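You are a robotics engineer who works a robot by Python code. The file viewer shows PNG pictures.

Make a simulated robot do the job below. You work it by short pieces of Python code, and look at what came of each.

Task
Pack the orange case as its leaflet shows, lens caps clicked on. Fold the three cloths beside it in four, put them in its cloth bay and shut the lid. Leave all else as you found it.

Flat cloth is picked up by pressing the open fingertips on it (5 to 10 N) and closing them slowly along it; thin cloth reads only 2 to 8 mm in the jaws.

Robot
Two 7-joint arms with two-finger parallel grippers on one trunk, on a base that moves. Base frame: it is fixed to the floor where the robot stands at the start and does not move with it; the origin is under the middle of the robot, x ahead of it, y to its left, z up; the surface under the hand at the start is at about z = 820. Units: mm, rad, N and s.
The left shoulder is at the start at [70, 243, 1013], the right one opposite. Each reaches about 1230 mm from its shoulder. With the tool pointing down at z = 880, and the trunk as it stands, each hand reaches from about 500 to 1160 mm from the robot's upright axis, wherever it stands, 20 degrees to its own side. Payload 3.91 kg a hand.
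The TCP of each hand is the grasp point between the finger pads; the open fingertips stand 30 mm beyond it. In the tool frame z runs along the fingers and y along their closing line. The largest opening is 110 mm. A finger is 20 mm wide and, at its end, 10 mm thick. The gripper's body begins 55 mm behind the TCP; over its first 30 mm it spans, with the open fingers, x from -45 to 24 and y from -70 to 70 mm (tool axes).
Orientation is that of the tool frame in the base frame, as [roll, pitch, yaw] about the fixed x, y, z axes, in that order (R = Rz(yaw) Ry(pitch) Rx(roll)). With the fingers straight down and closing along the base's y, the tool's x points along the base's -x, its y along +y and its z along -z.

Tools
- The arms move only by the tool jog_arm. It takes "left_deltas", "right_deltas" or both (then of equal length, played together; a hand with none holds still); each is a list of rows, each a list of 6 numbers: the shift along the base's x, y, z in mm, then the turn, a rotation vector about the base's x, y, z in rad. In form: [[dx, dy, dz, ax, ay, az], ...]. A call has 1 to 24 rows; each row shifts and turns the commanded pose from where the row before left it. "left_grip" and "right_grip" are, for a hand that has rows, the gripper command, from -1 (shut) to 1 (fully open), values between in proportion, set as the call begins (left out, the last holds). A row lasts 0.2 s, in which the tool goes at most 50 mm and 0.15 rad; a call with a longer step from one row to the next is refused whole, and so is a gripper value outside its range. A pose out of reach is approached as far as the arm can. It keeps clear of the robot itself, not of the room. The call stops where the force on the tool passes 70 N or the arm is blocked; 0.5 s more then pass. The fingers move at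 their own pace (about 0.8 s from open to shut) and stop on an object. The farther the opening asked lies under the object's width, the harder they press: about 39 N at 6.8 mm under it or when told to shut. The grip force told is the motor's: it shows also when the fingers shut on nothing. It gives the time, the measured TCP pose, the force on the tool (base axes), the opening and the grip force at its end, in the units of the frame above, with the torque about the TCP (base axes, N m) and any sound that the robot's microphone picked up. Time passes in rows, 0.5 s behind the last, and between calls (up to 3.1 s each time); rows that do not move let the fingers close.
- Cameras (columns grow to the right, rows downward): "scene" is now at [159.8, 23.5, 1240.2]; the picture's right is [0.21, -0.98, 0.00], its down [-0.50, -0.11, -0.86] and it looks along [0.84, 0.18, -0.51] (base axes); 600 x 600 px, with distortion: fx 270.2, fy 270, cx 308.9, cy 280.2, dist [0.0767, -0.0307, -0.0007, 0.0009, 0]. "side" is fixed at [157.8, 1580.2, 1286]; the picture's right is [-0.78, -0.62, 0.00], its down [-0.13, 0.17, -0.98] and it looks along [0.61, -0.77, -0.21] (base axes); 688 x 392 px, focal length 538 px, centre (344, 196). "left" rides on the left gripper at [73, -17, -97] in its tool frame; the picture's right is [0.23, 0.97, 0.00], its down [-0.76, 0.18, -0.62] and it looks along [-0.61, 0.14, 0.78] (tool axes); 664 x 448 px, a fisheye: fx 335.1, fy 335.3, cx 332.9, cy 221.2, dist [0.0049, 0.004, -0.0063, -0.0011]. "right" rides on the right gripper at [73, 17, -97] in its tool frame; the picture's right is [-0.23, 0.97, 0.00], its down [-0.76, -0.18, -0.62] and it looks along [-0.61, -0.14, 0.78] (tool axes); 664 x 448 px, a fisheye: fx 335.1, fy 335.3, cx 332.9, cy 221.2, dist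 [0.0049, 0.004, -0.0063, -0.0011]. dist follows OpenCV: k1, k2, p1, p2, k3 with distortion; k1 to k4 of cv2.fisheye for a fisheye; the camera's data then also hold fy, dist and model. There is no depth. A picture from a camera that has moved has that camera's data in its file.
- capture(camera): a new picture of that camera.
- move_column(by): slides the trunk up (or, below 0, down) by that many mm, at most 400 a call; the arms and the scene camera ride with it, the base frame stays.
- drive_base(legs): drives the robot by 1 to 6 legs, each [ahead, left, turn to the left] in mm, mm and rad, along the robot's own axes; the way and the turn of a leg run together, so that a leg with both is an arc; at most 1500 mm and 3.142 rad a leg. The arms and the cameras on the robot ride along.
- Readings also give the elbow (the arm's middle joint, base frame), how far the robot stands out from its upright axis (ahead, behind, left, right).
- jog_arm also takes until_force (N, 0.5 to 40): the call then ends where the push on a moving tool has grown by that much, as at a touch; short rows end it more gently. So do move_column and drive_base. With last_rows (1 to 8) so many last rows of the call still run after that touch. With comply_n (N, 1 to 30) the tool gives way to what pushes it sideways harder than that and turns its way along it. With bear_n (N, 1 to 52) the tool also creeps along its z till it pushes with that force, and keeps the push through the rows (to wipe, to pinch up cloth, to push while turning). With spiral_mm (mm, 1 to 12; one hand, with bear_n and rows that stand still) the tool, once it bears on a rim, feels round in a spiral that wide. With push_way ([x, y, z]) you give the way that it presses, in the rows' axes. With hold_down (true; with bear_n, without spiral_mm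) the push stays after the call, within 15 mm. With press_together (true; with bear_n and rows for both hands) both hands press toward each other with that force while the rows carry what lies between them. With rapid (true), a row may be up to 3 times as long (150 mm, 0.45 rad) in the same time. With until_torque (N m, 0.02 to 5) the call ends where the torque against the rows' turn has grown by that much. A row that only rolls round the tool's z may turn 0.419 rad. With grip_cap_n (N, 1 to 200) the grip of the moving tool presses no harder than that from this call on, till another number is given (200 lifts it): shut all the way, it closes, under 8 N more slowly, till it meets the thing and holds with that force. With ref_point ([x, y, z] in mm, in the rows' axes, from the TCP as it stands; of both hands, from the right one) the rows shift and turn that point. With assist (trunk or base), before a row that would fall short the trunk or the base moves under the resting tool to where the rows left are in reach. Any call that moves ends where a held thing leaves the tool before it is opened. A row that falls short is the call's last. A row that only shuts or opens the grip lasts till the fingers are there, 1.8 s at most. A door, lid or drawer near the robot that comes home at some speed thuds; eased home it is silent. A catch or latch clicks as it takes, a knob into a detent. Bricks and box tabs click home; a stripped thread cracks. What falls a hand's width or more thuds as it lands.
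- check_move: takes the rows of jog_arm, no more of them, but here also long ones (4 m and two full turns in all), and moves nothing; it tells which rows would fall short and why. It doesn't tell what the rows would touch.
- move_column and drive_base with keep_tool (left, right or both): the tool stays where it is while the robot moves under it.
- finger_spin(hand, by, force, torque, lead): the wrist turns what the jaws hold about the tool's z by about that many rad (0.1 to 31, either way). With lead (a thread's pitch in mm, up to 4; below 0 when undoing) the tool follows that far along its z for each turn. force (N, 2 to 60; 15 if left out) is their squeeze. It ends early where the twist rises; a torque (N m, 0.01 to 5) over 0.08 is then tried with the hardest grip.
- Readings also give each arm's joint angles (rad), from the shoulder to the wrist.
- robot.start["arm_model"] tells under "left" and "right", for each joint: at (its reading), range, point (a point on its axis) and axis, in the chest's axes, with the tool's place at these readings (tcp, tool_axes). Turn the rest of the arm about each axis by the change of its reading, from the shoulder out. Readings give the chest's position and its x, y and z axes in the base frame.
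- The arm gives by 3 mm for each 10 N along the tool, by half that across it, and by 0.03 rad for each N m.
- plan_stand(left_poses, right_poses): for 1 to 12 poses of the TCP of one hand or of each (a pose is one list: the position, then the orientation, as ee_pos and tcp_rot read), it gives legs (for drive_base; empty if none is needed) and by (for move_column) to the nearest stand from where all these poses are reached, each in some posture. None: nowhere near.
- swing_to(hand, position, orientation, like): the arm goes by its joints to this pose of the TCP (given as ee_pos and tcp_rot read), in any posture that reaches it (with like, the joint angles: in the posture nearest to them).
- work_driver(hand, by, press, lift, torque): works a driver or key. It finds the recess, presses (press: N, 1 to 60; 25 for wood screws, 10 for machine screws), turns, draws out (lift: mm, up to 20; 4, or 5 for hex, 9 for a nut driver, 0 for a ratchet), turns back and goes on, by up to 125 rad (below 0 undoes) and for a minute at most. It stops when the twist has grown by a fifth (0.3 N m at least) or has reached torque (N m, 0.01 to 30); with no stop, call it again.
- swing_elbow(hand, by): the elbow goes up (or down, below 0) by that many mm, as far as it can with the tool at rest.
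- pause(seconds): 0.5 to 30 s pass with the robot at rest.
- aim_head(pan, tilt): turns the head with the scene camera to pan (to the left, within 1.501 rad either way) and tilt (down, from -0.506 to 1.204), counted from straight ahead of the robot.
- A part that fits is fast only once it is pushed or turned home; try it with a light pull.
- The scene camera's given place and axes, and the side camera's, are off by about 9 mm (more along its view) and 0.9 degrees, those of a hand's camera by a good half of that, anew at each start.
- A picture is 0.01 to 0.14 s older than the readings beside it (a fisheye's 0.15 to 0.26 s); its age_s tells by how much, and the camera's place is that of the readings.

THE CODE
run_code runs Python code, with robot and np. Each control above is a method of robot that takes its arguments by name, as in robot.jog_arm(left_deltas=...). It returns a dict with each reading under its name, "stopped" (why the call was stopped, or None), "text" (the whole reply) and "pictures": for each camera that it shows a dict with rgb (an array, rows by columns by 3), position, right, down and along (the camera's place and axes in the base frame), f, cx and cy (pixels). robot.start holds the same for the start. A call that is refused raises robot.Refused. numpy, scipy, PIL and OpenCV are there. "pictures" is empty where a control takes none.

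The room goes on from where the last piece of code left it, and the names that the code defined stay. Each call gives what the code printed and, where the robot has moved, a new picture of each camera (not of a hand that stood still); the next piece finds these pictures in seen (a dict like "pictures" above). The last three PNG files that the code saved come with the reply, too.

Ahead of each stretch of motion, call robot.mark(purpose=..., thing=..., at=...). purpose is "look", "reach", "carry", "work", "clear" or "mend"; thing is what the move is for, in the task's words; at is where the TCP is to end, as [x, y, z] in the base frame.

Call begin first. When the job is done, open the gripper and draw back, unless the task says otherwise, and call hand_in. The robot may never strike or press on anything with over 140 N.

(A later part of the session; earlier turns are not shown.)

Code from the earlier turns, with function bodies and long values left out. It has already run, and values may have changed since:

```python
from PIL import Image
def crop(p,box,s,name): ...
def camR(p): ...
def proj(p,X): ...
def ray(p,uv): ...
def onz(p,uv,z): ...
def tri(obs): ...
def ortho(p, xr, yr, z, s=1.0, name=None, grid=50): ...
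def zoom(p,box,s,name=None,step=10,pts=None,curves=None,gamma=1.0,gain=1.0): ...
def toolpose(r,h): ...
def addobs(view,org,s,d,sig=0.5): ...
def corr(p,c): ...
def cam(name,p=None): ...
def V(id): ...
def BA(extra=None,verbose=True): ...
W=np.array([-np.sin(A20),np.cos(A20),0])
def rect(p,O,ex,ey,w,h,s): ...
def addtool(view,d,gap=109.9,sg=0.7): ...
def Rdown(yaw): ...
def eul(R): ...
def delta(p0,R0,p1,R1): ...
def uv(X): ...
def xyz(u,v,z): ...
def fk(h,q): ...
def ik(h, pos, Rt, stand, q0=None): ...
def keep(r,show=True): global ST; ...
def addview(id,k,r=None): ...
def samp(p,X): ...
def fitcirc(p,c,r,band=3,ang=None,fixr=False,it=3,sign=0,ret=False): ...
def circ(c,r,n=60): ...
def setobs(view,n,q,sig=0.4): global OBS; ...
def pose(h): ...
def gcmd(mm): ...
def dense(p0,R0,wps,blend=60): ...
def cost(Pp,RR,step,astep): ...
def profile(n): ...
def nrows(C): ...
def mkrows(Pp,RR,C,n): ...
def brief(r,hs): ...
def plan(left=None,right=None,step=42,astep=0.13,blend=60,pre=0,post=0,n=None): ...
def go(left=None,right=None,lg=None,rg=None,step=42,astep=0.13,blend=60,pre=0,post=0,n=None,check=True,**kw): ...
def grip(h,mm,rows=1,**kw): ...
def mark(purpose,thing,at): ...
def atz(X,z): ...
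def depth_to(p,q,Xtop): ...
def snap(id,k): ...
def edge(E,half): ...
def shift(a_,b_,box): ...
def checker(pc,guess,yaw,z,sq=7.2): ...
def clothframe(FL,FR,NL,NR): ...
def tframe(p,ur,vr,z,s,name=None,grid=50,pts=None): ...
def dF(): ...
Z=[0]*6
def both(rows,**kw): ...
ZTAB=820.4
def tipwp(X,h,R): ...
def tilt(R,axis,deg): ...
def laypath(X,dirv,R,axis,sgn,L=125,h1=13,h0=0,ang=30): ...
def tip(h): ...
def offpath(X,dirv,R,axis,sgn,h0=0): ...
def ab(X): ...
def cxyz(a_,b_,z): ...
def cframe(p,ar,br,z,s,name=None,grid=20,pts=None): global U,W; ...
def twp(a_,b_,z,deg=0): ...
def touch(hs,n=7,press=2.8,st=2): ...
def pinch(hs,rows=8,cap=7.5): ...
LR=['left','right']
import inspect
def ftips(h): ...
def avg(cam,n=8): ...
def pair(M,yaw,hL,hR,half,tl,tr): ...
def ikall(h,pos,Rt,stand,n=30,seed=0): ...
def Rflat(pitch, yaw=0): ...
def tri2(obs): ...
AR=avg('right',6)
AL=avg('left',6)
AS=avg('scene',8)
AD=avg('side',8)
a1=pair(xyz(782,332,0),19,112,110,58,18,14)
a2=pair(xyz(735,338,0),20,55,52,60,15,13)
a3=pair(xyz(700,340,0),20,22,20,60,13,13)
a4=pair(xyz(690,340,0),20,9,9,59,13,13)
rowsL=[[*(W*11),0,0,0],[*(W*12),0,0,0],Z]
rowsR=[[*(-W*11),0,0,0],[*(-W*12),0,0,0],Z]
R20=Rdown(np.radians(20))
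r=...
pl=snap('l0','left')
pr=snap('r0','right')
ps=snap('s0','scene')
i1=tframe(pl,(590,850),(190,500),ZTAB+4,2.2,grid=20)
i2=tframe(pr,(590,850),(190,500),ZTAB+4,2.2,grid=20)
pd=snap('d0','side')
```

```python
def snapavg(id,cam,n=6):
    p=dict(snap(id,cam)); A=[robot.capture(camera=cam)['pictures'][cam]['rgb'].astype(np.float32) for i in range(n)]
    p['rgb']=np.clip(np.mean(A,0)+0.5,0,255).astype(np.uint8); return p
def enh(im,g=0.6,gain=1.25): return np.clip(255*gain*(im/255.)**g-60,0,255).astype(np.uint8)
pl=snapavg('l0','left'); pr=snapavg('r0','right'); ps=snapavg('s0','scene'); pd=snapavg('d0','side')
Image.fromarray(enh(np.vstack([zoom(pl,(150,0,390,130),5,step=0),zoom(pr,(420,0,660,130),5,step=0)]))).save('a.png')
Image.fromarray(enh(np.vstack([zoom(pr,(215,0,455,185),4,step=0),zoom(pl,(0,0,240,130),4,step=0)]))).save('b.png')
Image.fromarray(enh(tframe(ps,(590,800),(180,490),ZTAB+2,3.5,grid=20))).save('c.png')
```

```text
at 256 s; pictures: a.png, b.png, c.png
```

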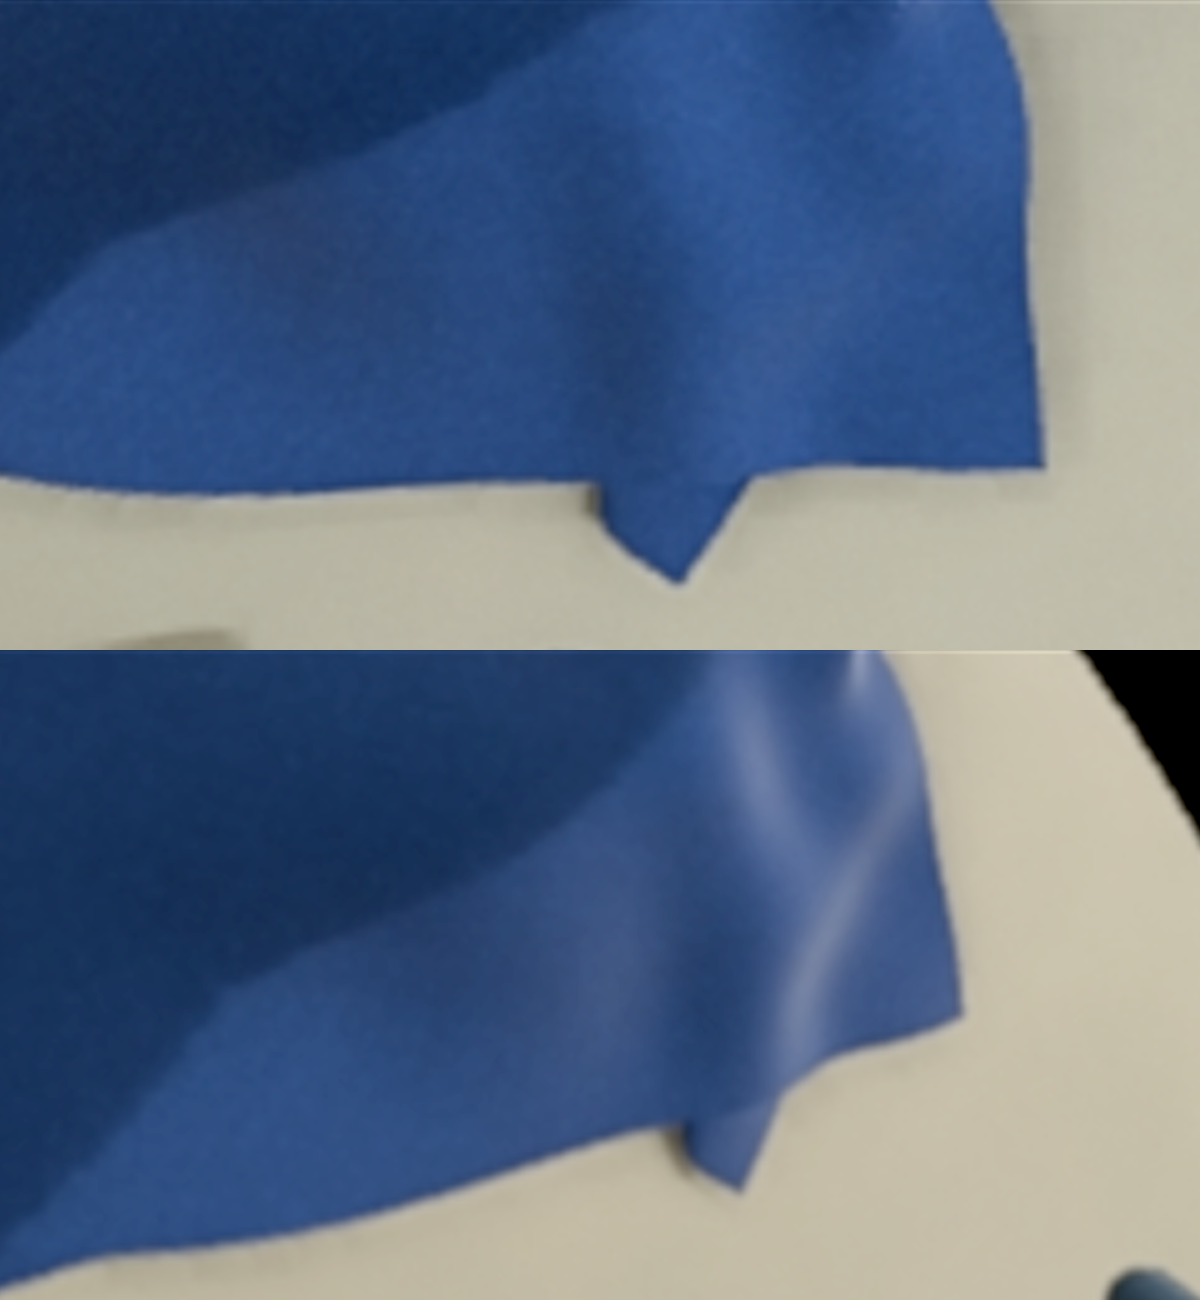

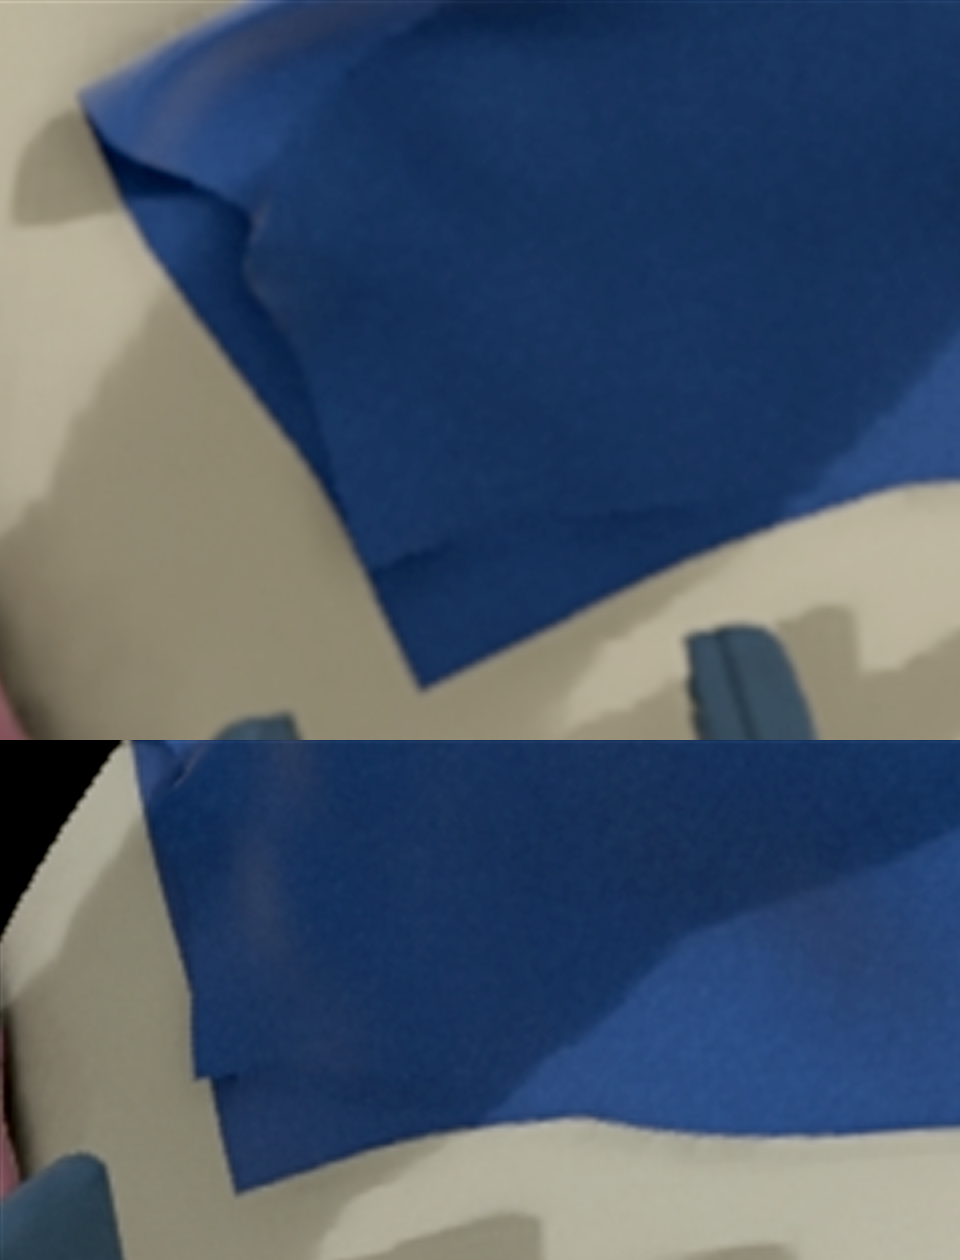

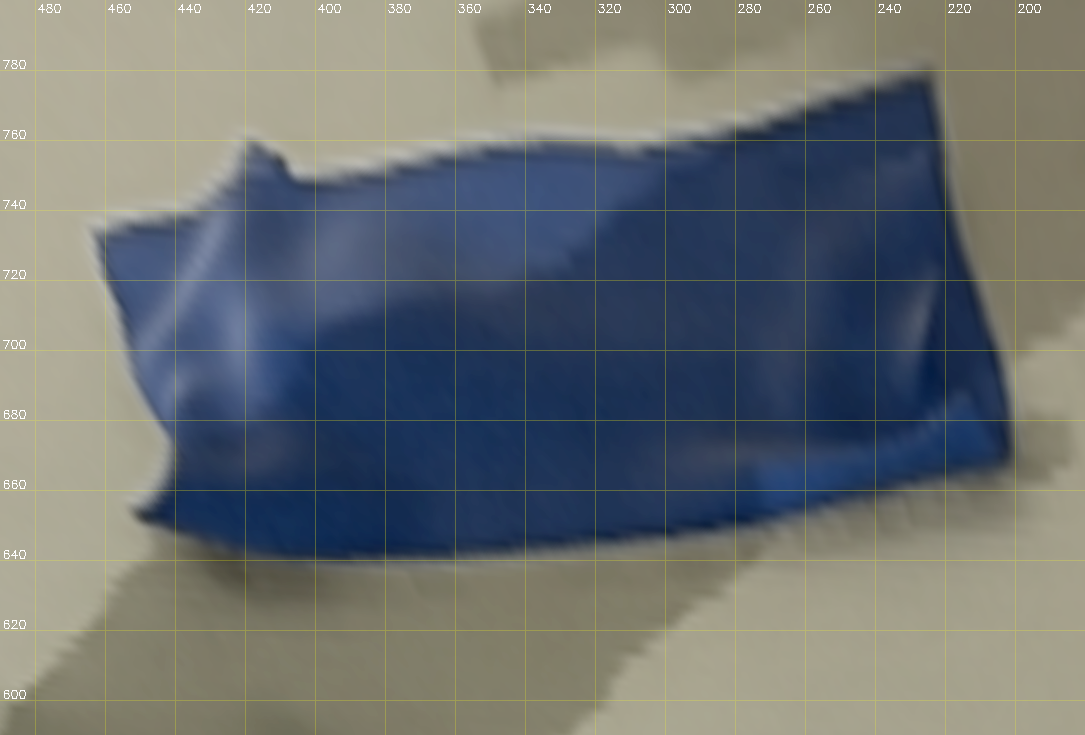

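```python
R2t=Rdown(np.radians(20-90))
Ap=xyz(743,239,858); Bp=xyz(723,446,858)
mark('mend','blue cloth',Ap)
r=go(left=[(atz(Bp,880),R2t),(Bp,R2t)],right=[(atz(Ap,880),R2t),(Ap,R2t)],lg=3,rg=3,step=30,astep=0.148,blend=15,grip_cap_n=200)
r=touch(LR,n=6,press=1.6,st=1.6)
pl=snap('l0','left'); pr=snap('r0','right')
Image.fromarray(enh(np.hstack([pl['rgb'],pr['rgb']]))).save('a.png')
```

```text
left uv [723.3 445.7 857.2] xyz [527.2 666.2 857.2] rot [  0.02   0.   -69.82] gap 2.1 gF 0.1 F [-2.1, -1.5, 4.5] T [0.21, -0.3, -0.02] elbow [ 352.  782. 1001.] q [1.442, 1.349, -1.335, 2.176, 1.6, -1.674, -0.738]
right uv [743.8 239.5 857.5] xyz [617.  479.4 857.5] rot [  0.09   0.   -69.71] gap 3.8 gF 0.1 F [-0.3, 0.4, 0.1] T [-0.1, -0.04, 0.05] elbow [ 725. -263. 1112.] q [1.765, 0.14, -1.688, 1.791, -1.412, 1.438, 0.051]
t 258.9 stopped: None | ["left joints allow a turn about the tool's z of: [2.269, -3.665]", "right joints allow a turn about the tool's z of: [3.491, -2.967]"]
left uv [722.7 445.5 851.9] xyz [526.8 665.8 851.9] rot [  0.09   0.   -69.82] gap 2.1 gF 0.0 F [0.3, 0.6, 3.7] T [-0.02, -0.03, 0.01] elbow [351. 782. 999.] q [1.431, 1.351, -1.335, 2.176, 1.592, -1.665, -0.738]
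right uv [743.3 239.1 852.1] xyz [616.7 478.9 852.1] rot [  0.02  -0.11 -69.71] gap 1.8 gF 0.0 F [0.0, 0.3, 3.6] T [0.03, -0.02, 0.0] elbow [ 725. -262. 1108.] q [1.758, 0.138, -1.691, 1.789, -1.417, 1.436, 0.049]
t 261.0 stopped: None | ["left joints allow a turn about the tool's z of: [2.094, -3.665]", "right joints allow a turn about the tool's z of: [3.491, -2.967]", 'a touch in row 6; it went on from row 7']
at 261 s; pictures: scene, right, left, side, a.png
```

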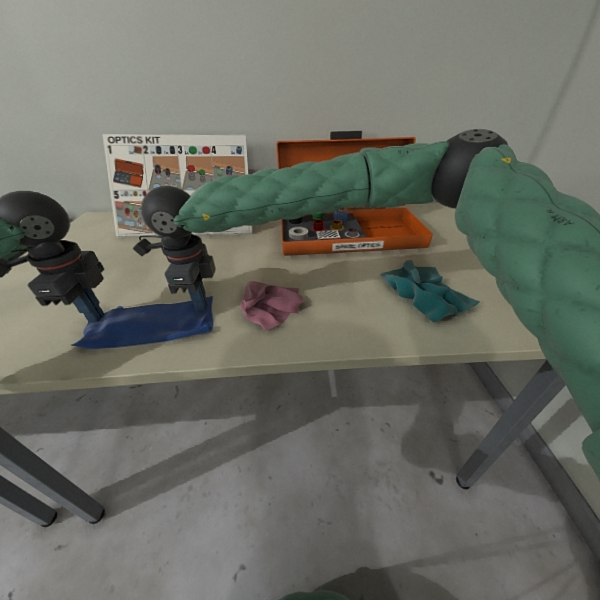

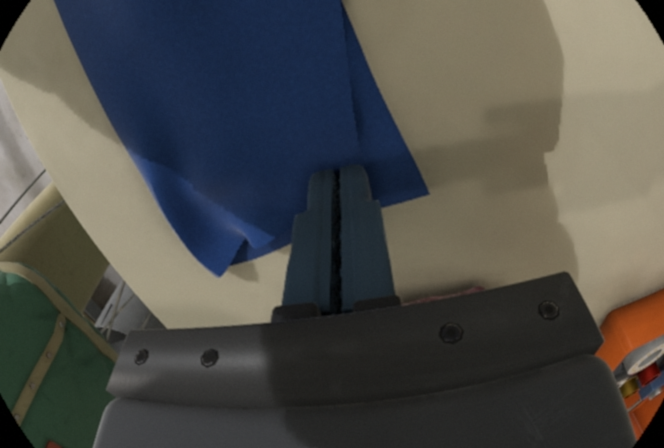

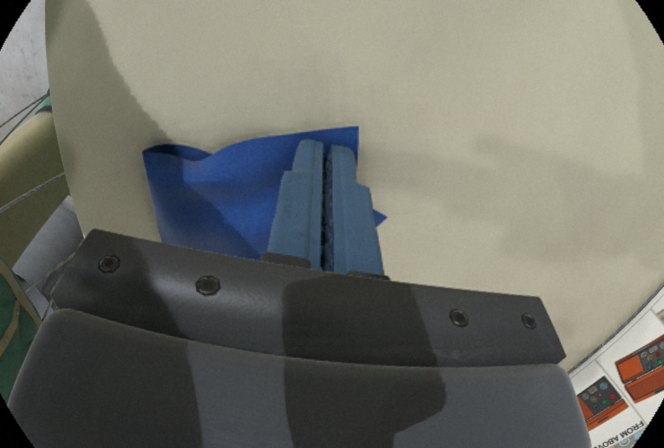

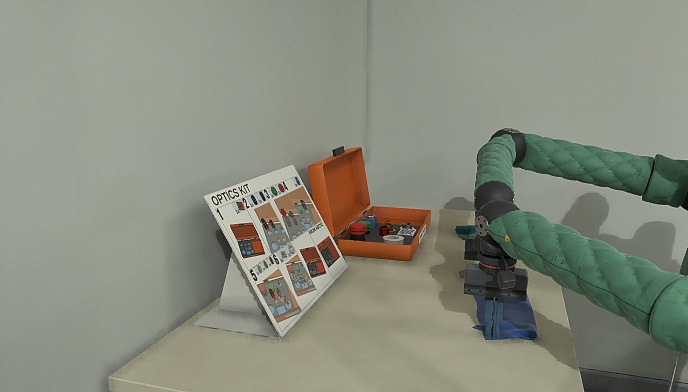

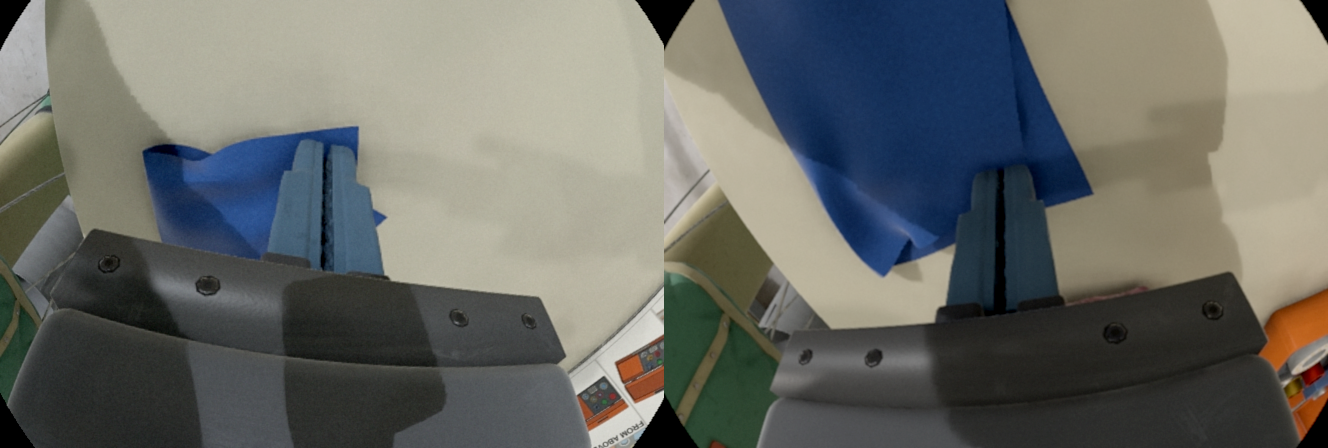

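```python
zl=pose('left')[0][2]; zr=pose('right')[0][2]
mark('mend','blue cloth',xyz(965,237,zr))
r=go(left=[xyz(965,454,zl)],right=[xyz(965,237,zr)],step=22,post=1,bear_n=4)
pl=snap('l0','left'); pr=snap('r0','right'); ps=snapavg('s0','scene')
Image.fromarray(enh(tframe(ps,(620,1020),(160,520),ZTAB,2.5,grid=20))).save('c.png')
pd=snap('d0','side')
zoom(pd,(380,260,560,360),6,'b.png',step=0,gamma=0.7)
```

```text
left uv [965.7 453.4 851.9] xyz [752.4 756.3 851.9] rot [  0.02  -0.11 -69.82] gap 2.1 gF 0.2 F [0.1, -0.9, 2.4] T [-0.04, -0.02, 0.0] elbow [524. 692. 977.] q [1.435, 0.986, -1.299, 1.587, 1.489, -1.721, -0.981]
right uv [965.8 237.4 852.1] xyz [826.4 553.4 852.1] rot [ -0.09   0.   -69.59] gap 1.8 gF 0.0 F [-1.2, 0.3, 4.5] T [-0.01, 0.01, -0.01] elbow [ 731. -214. 1078.] q [1.702, 0.049, -1.689, 1.244, -1.417, 1.501, -0.398]
t 264.3 stopped: None | ["left joints allow a turn about the tool's z of: [1.92, -4.014]", "right joints allow a turn about the tool's z of: [3.491, -2.443]"]
at 264 s; pictures: scene, right, left, side, c.png, b.png
```

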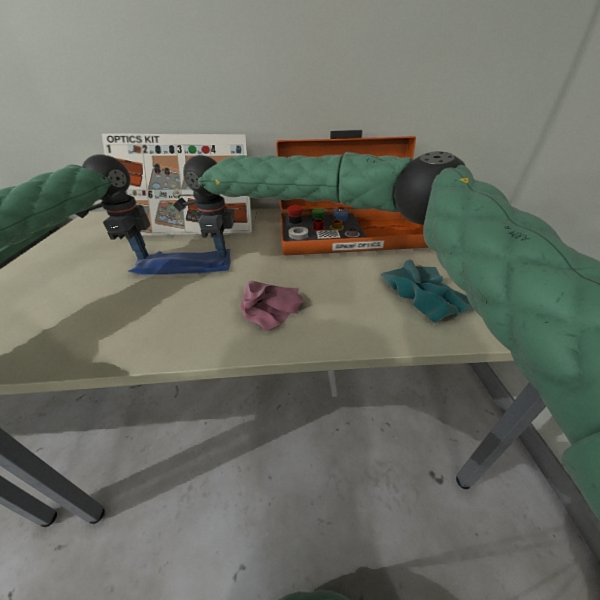

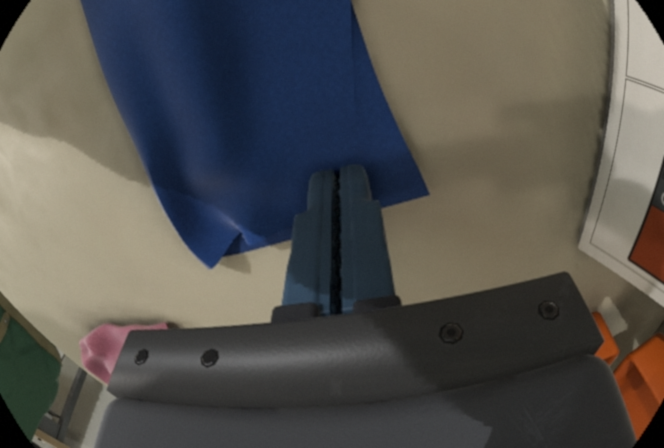

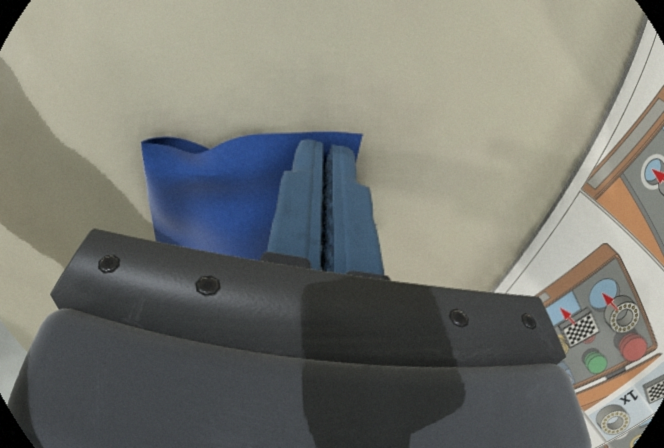

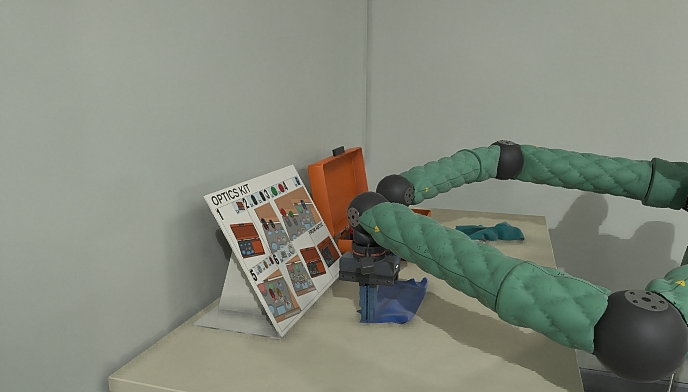

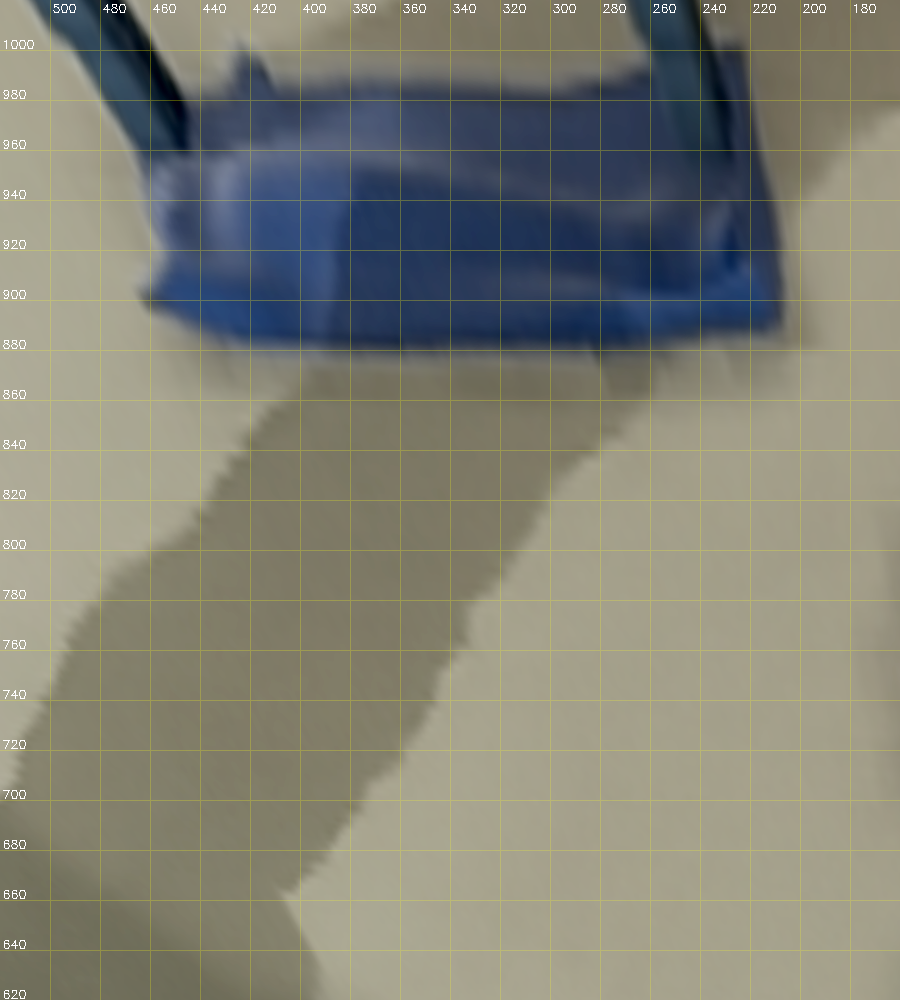

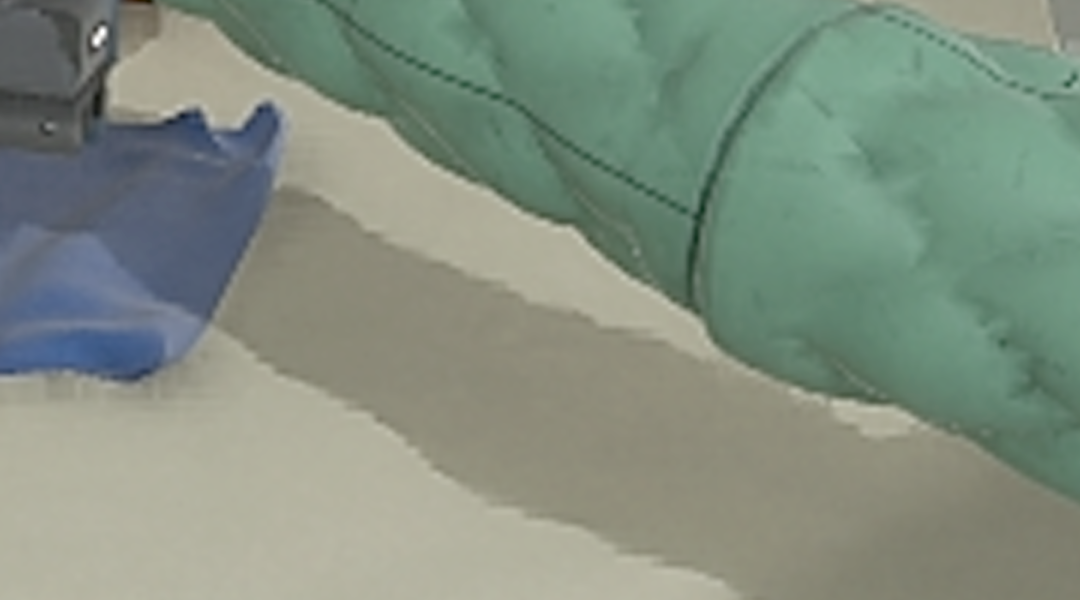

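```python
R20=Rdown(np.radians(20))
PL=xyz(985,424,884); PR=xyz(988,250,884)
mark('mend','blue cloth',PR)
r=go(left=[(pose('left')[0]+[0,0,22],R2t),(PL,R20)],right=[(pose('right')[0]+[0,0,22],R2t),(PR,R20)],lg=36,rg=38,step=20,astep=0.148,blend=10,post=2)
pl=snapavg('l0','left'); pr=snapavg('r0','right')
i1=tframe(pl,(900,1040),(350,490),ZTAB,4.5,grid=20,pts=[atz(x,ZTAB) for x in ftips('left')]); i2=tframe(pr,(900,1040),(190,330),ZTAB,4.5,grid=20,pts=[atz(x,ZTAB) for x in ftips('right')])
Image.fromarray(enh(np.hstack([i1,i2]))).save('c.png')
```

```text
left uv [984.8 424.8 882.7] xyz [780.1 736.  882.7] rot [-0.09  0.4  19.97] gap 36.0 gF 0.0 F [2.2, 1.3, -5.0] T [-0.18, 0.31, 0.01] elbow [552. 669. 981.] q [1.457, 0.918, -1.264, 1.543, 1.489, -1.784, 0.609]
right uv [988.4 249.5 883.4] xyz [843.5 572.5 883.4] rot [ 0.32  0.29 19.69] gap 37.8 gF 0.0 F [-0.1, -0.6, -0.3] T [0.11, 0.0, -0.05] elbow [ 732. -192. 1072.] q [1.688, 0.009, -1.607, 1.145, -1.452, 1.576, -2.007]
t 267.5 stopped: None | ["left joints allow a turn about the tool's z of: [3.491, -2.443]", "right joints allow a turn about the tool's z of: [5.061, -0.873]"]
at 268 s; pictures: scene, right, left, side, c.png
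```

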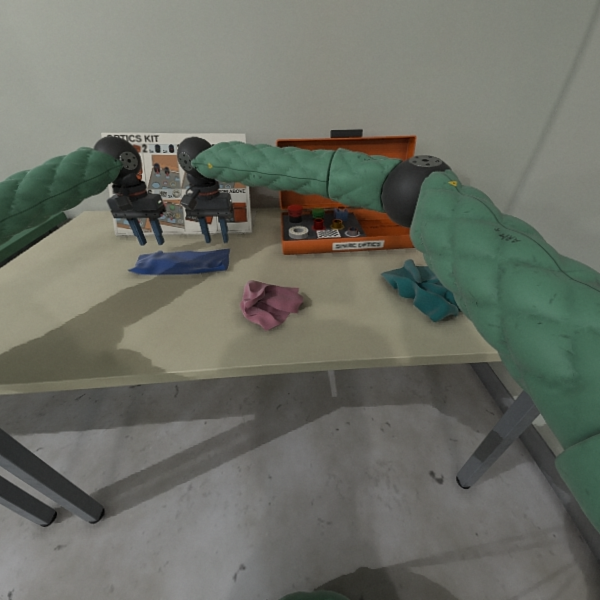

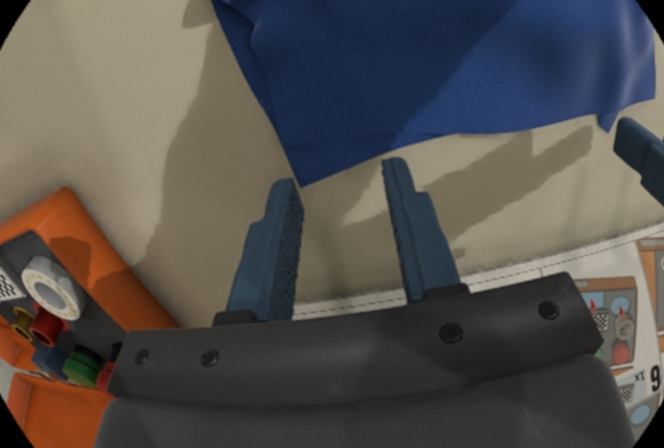

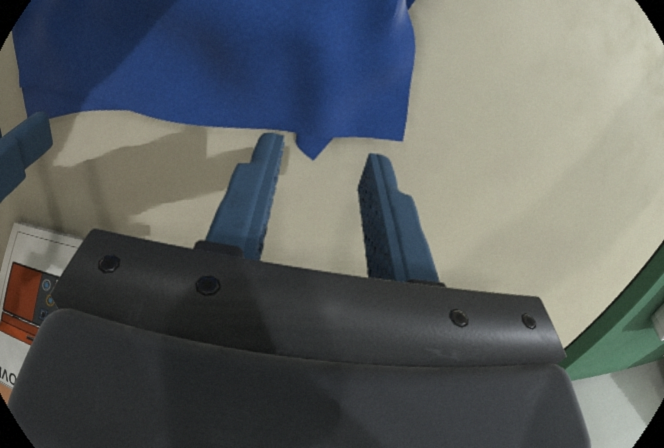

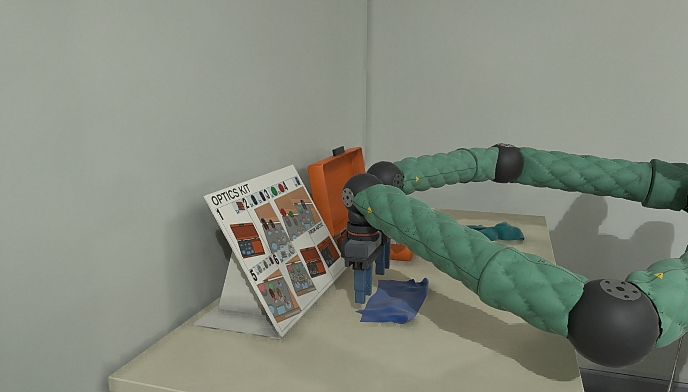

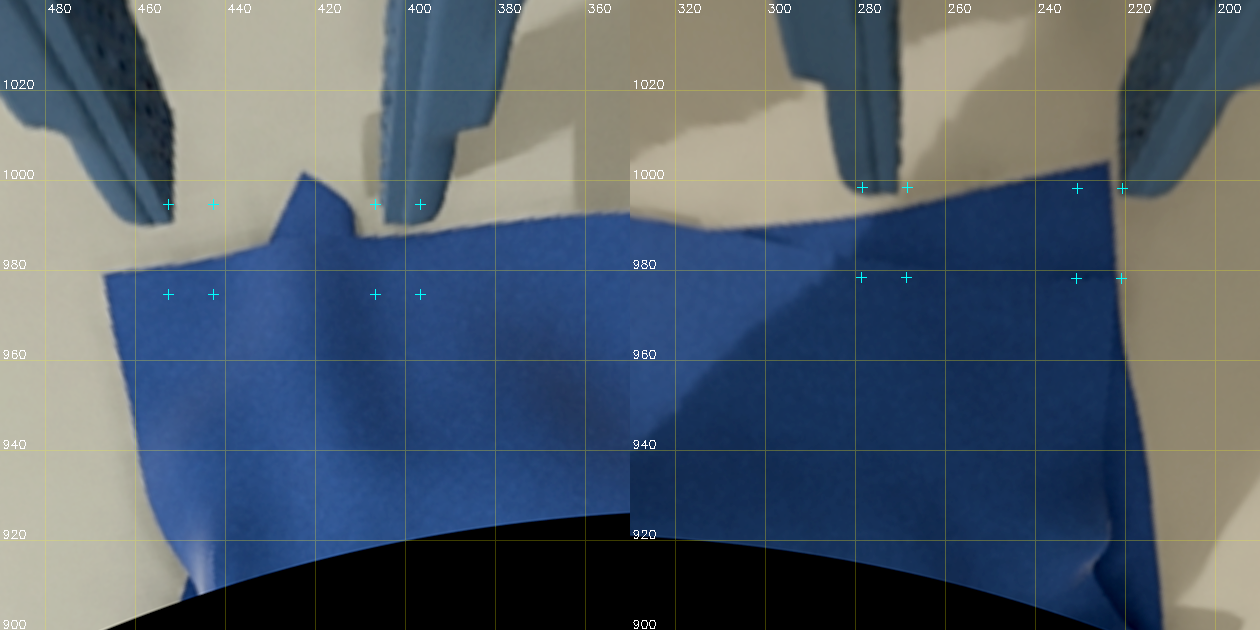

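```python
Image.fromarray(enh(np.hstack([zoom(pl,(270,110,360,175),7,step=10),zoom(pr,(565,85,655,150),7,step=10)]))).save('a.png')
for nm,o in [('tip',[(pl,(313.3,159.6)),(pr,(607.5,132))]),('notchR',[(pl,(296,134)),(pr,(597,114.5))]),('corner Bt',[(pl,(404.7,141)),(pr,(655.5,98))])]:
    X,e=tri2(o); print(nm,uv(X).round(1),e)
```

```text
tip [1003.2  423.3  817.4] [0.1, 0.1]
notchR [989.9 411.1 817.5] [0.2, 0.2]
corner Bt [980.2 469.4 818. ] [0.4, 0.4]
at 268 s; pictures: a.png
```

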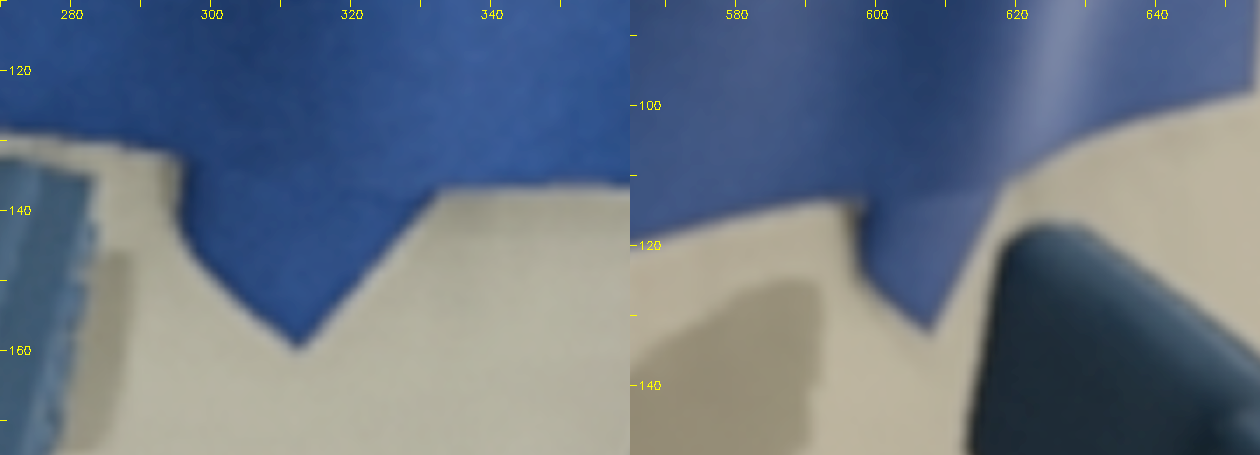

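```python
RL5=Rdown(np.radians(-60))
PL=xyz(961.5,451.5,858); PR=xyz(966,261,858)
mark('mend','blue cloth',PR)
r=go(left=[(atz(PL,875),RL5),(PL,RL5)],right=[(atz(PR,872),R20),(PR,R20)],lg=34,rg=44,step=15,astep=0.148,blend=8)
r=touch(LR,n=7,press=2.7,st=1.6)
pl=snap('l0','left'); pr=snap('r0','right')
i1=tframe(pl,(900,1040),(380,520),ZTAB,4,grid=20,pts=[atz(x,ZTAB) for x in ftips('left')]); i2=tframe(pr,(900,1040),(190,330),ZTAB,4,grid=20,pts=[atz(x,ZTAB) for x in ftips('right')])
Image.fromarray(enh(np.hstack([i1,i2]))).save('c.png')
```

```text
left uv [961.6 451.8 858.2] xyz [749.1 753.4 858.2] rot [  0.02  -0.29 -60.08] gap 33.2 gF 0.0 F [0.1, 0.3, -0.5] T [-0.03, 0.02, 0.0] elbow [522. 694. 976.] q [1.428, 0.99, -1.279, 1.6, 1.491, -1.735, -0.801]
right uv [965.7 260.8 857.2] xyz [818.3 575.4 857.2] rot [ 0.09 -0.11 20.32] gap 43.8 gF 0.0 F [-0.1, -0.4, -0.3] T [0.09, -0.01, -0.06] elbow [ 732. -193. 1061.] q [1.665, 0.01, -1.623, 1.204, -1.473, 1.546, -1.96]
t 270.6 stopped: None | ["left joints allow a turn about the tool's z of: [2.094, -3.84]", "right joints allow a turn about the tool's z of: [5.061, -0.873]"]
left uv [961.7 451.7 851.9] xyz [749.2 753.4 851.9] rot [ -0.09  -0.4  -60.08] gap 33.2 gF 0.1 F [-0.7, 0.1, 6.0] T [-0.12, 0.1, -0.02] elbow [523. 693. 973.] q [1.419, 0.988, -1.279, 1.597, 1.487, -1.728, -0.805]
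right uv [965.9 260.7 852. ] xyz [818.5 575.3 852. ] rot [ 0.09 -0.23 20.32] gap 43.8 gF 0.1 F [0.4, 0.6, 6.7] T [-0.03, -0.03, 0.02] elbow [ 732. -192. 1058.] q [1.66, 0.01, -1.627, 1.203, -1.478, 1.541, -1.962]
t 272.9 stopped: None | ["left joints allow a turn about the tool's z of: [2.094, -3.84]", "right joints allow a turn about the tool's z of: [5.061, -0.873]", 'a touch in row 6; it went on from row 8']
at 273 s; pictures: scene, right, left, side, c.png
```

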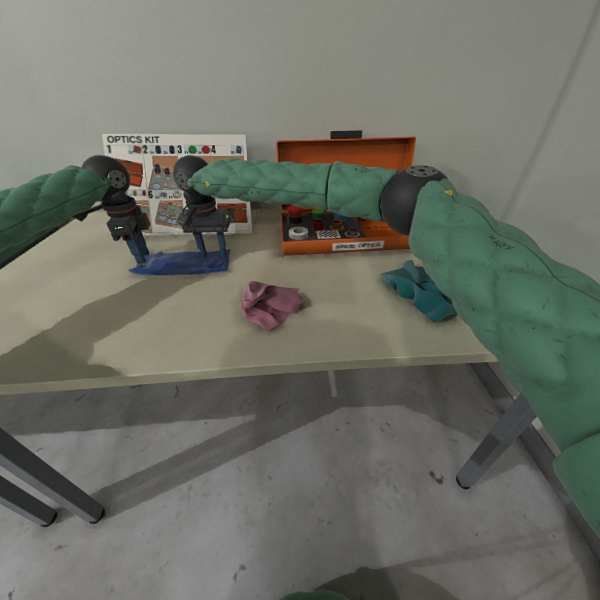

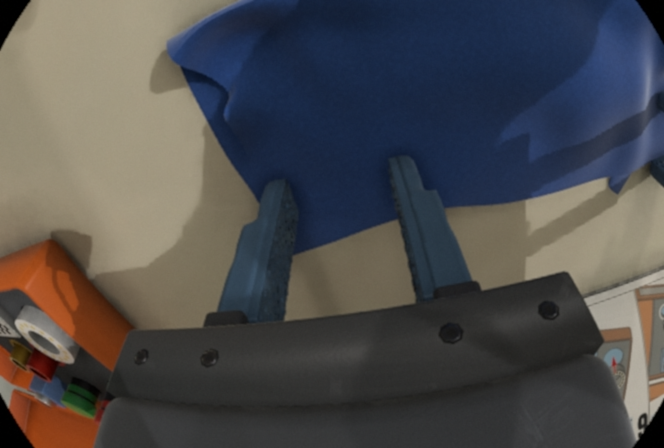

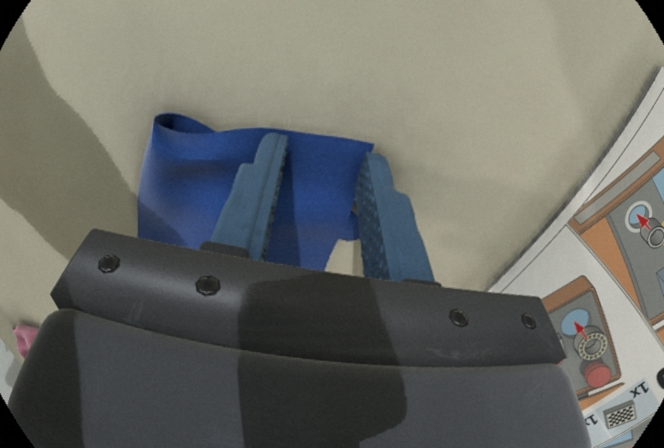

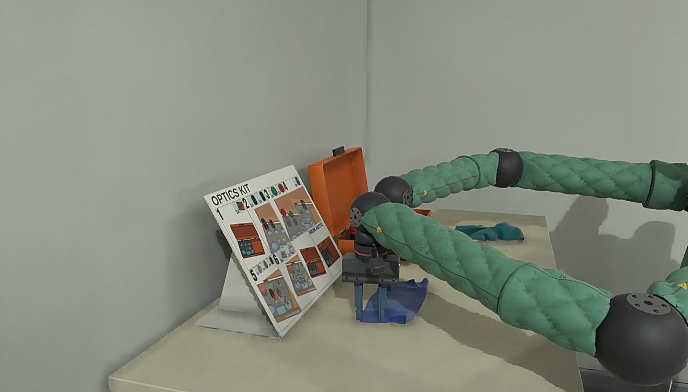

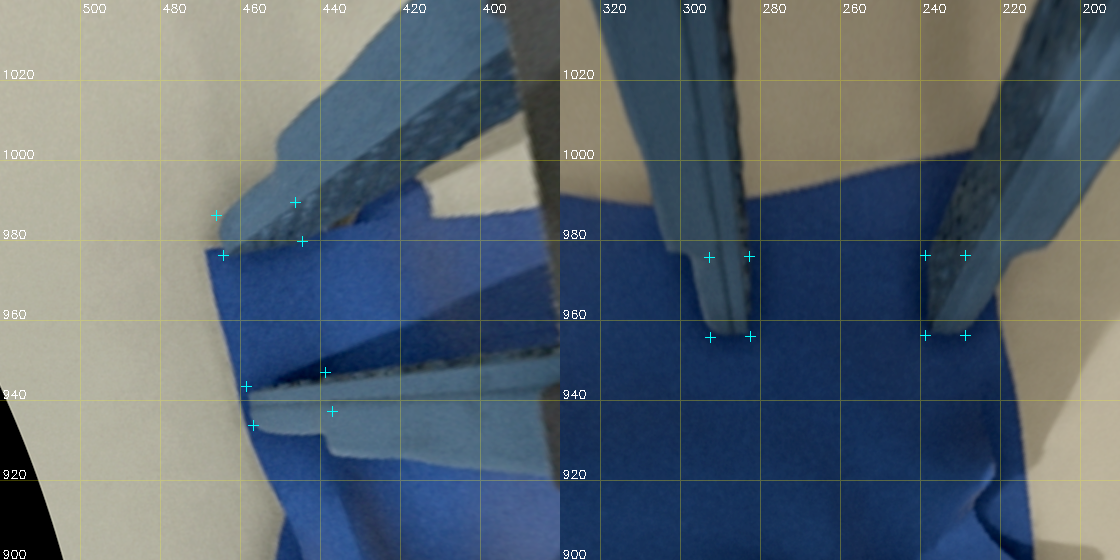

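```python
r=pinch(['left'],rows=6)
pl=snap('l0','left')
zoom(pl,(140,60,480,270),3,'a.png',step=0,gamma=0.7)
if r['left_finger_gap']<4:
    rowsL=[[*(-4*W+[0,0,7]),0,0,0],[*(-10*W+[0,0,7]),0,0,0],[*(-8*W+[0,0,2]),0,0,0]]
    r=keep(robot.jog_arm(left_deltas=rowsL+[Z]*5,right_deltas=[Z]*8,right_grip=-1,grip_cap_n=7.5),False); brief(r,LR)
pl=snap('l0','left'); pr=snap('r0','right')
```

```text
left uv [961.2 451.3 852. ] xyz [748.9 752.8 852. ] rot [ -0.09  -0.17 -60.19] gap 0.0 gF 10.4 F [-0.4, 0.0, 4.8] T [-0.03, -0.03, -0.01] elbow [523. 693. 973.] q [1.417, 0.988, -1.278, 1.599, 1.484, -1.731, -0.805]
t 276.5 stopped: None | ["left joints allow a turn about the tool's z of: [2.094, -3.84]"]
left uv [961.7 429.6 865.4] xyz [756.8 732.6 865.4] rot [ -0.09  -0.11 -60.19] gap 0.0 gF 10.1 F [0.1, -0.1, -0.1] T [0.0, 0.02, -0.01] elbow [532. 685. 976.] q [1.429, 0.963, -1.269, 1.611, 1.489, -1.754, -0.768]
right uv [965.6 260.8 852. ] xyz [818.2 575.3 852. ] rot [-0.09 -0.23 20.2 ] gap 20.3 gF 1.4 F [0.1, 0.2, 6.5] T [0.04, 0.0, 0.02] elbow [ 732. -192. 1058.] q [1.662, 0.009, -1.627, 1.204, -1.478, 1.545, -1.958]
t 278.6 stopped: None | ["left joints allow a turn about the tool's z of: [2.094, -3.665]", "right joints allow a turn about the tool's z of: [5.061, -0.873]"]
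at 279 s; pictures: scene, right, left, side, a.png
```

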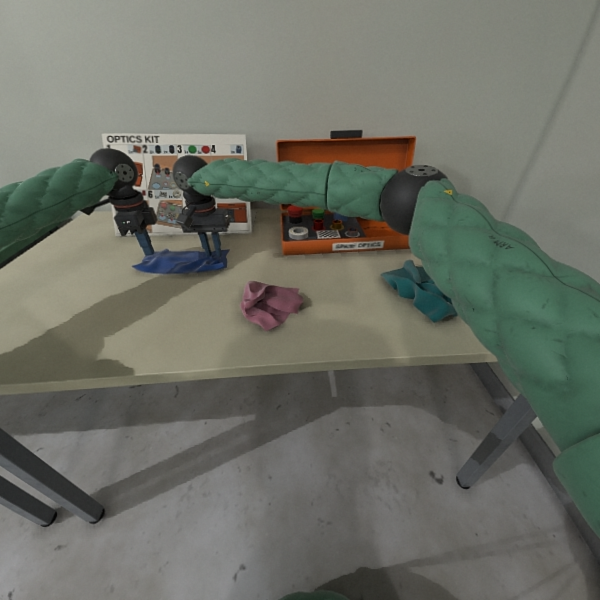

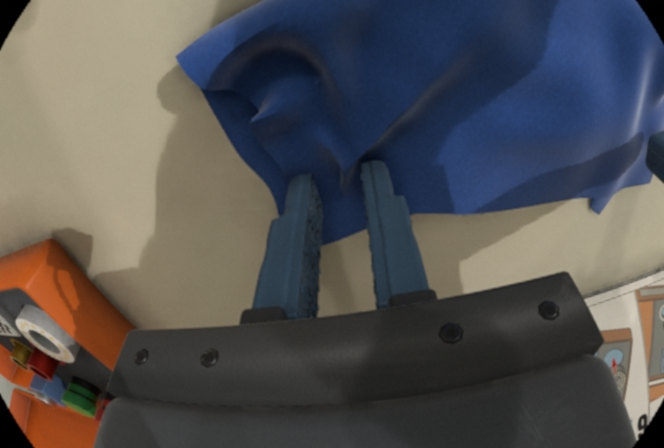

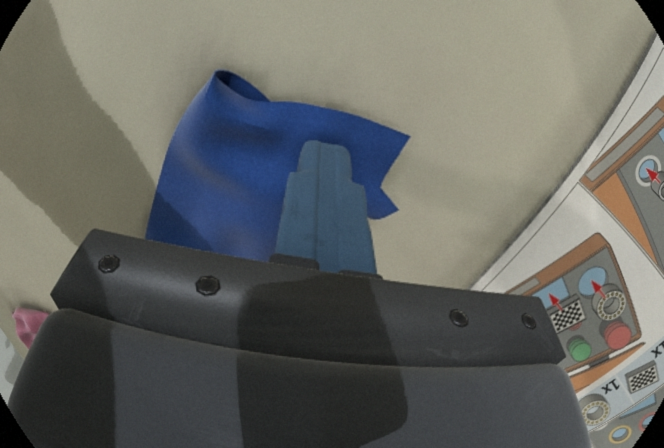

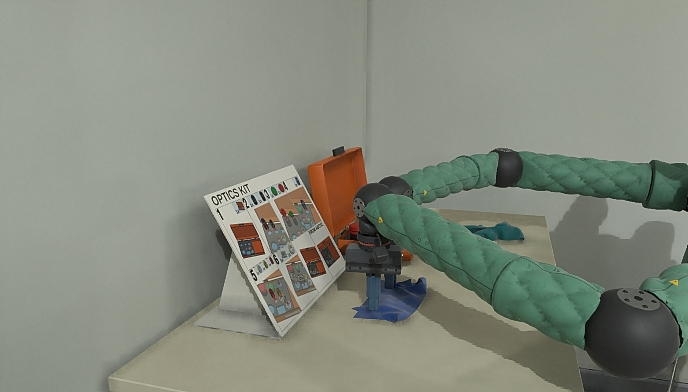

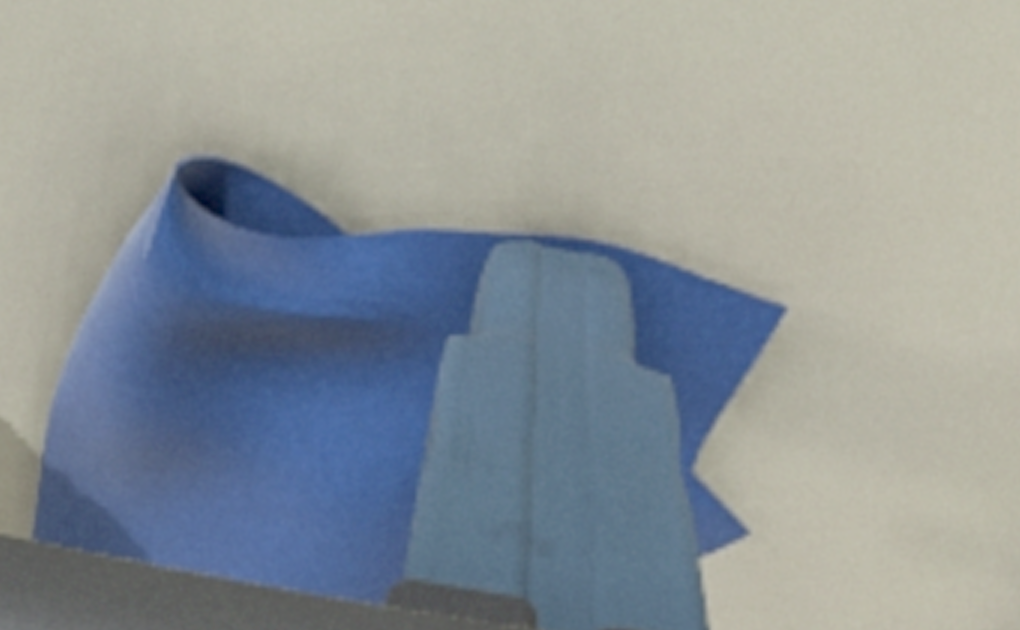

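```python
r=keep(robot.jog_arm(right_deltas=[Z]*3,right_grip=-1,grip_cap_n=7.5),False); brief(r,['right'])
pl=snapavg('l0','left'); pr=snapavg('r0','right'); ps=snapavg('s0','scene')
i1=tframe(pl,(860,1040),(340,520),ZTAB,3.5,grid=20,pts=[atz(x,ZTAB) for x in ftips('left')]); i2=tframe(ps,(860,1040),(340,520),ZTAB,3.5,grid=20)
Image.fromarray(enh(np.hstack([i1,i2]))).save('c.png')
Image.fromarray(enh(zoom(pr,(160,0,664,280),2.5,step=0))).save('a.png')
```

```text
right uv [966.  260.7 852.2] xyz [818.6 575.4 852.2] rot [-0.21  0.   20.2 ] gap 2.4 gF 9.3 F [-0.4, -0.2, 6.4] T [0.01, 0.05, -0.01] elbow [ 733. -191. 1058.] q [1.66, 0.009, -1.627, 1.199, -1.477, 1.546, -1.962]
t 280.7 stopped: None | ["right joints allow a turn about the tool's z of: [5.061, -0.873]"]
at 281 s; pictures: scene, right, side, c.png, a.png
```

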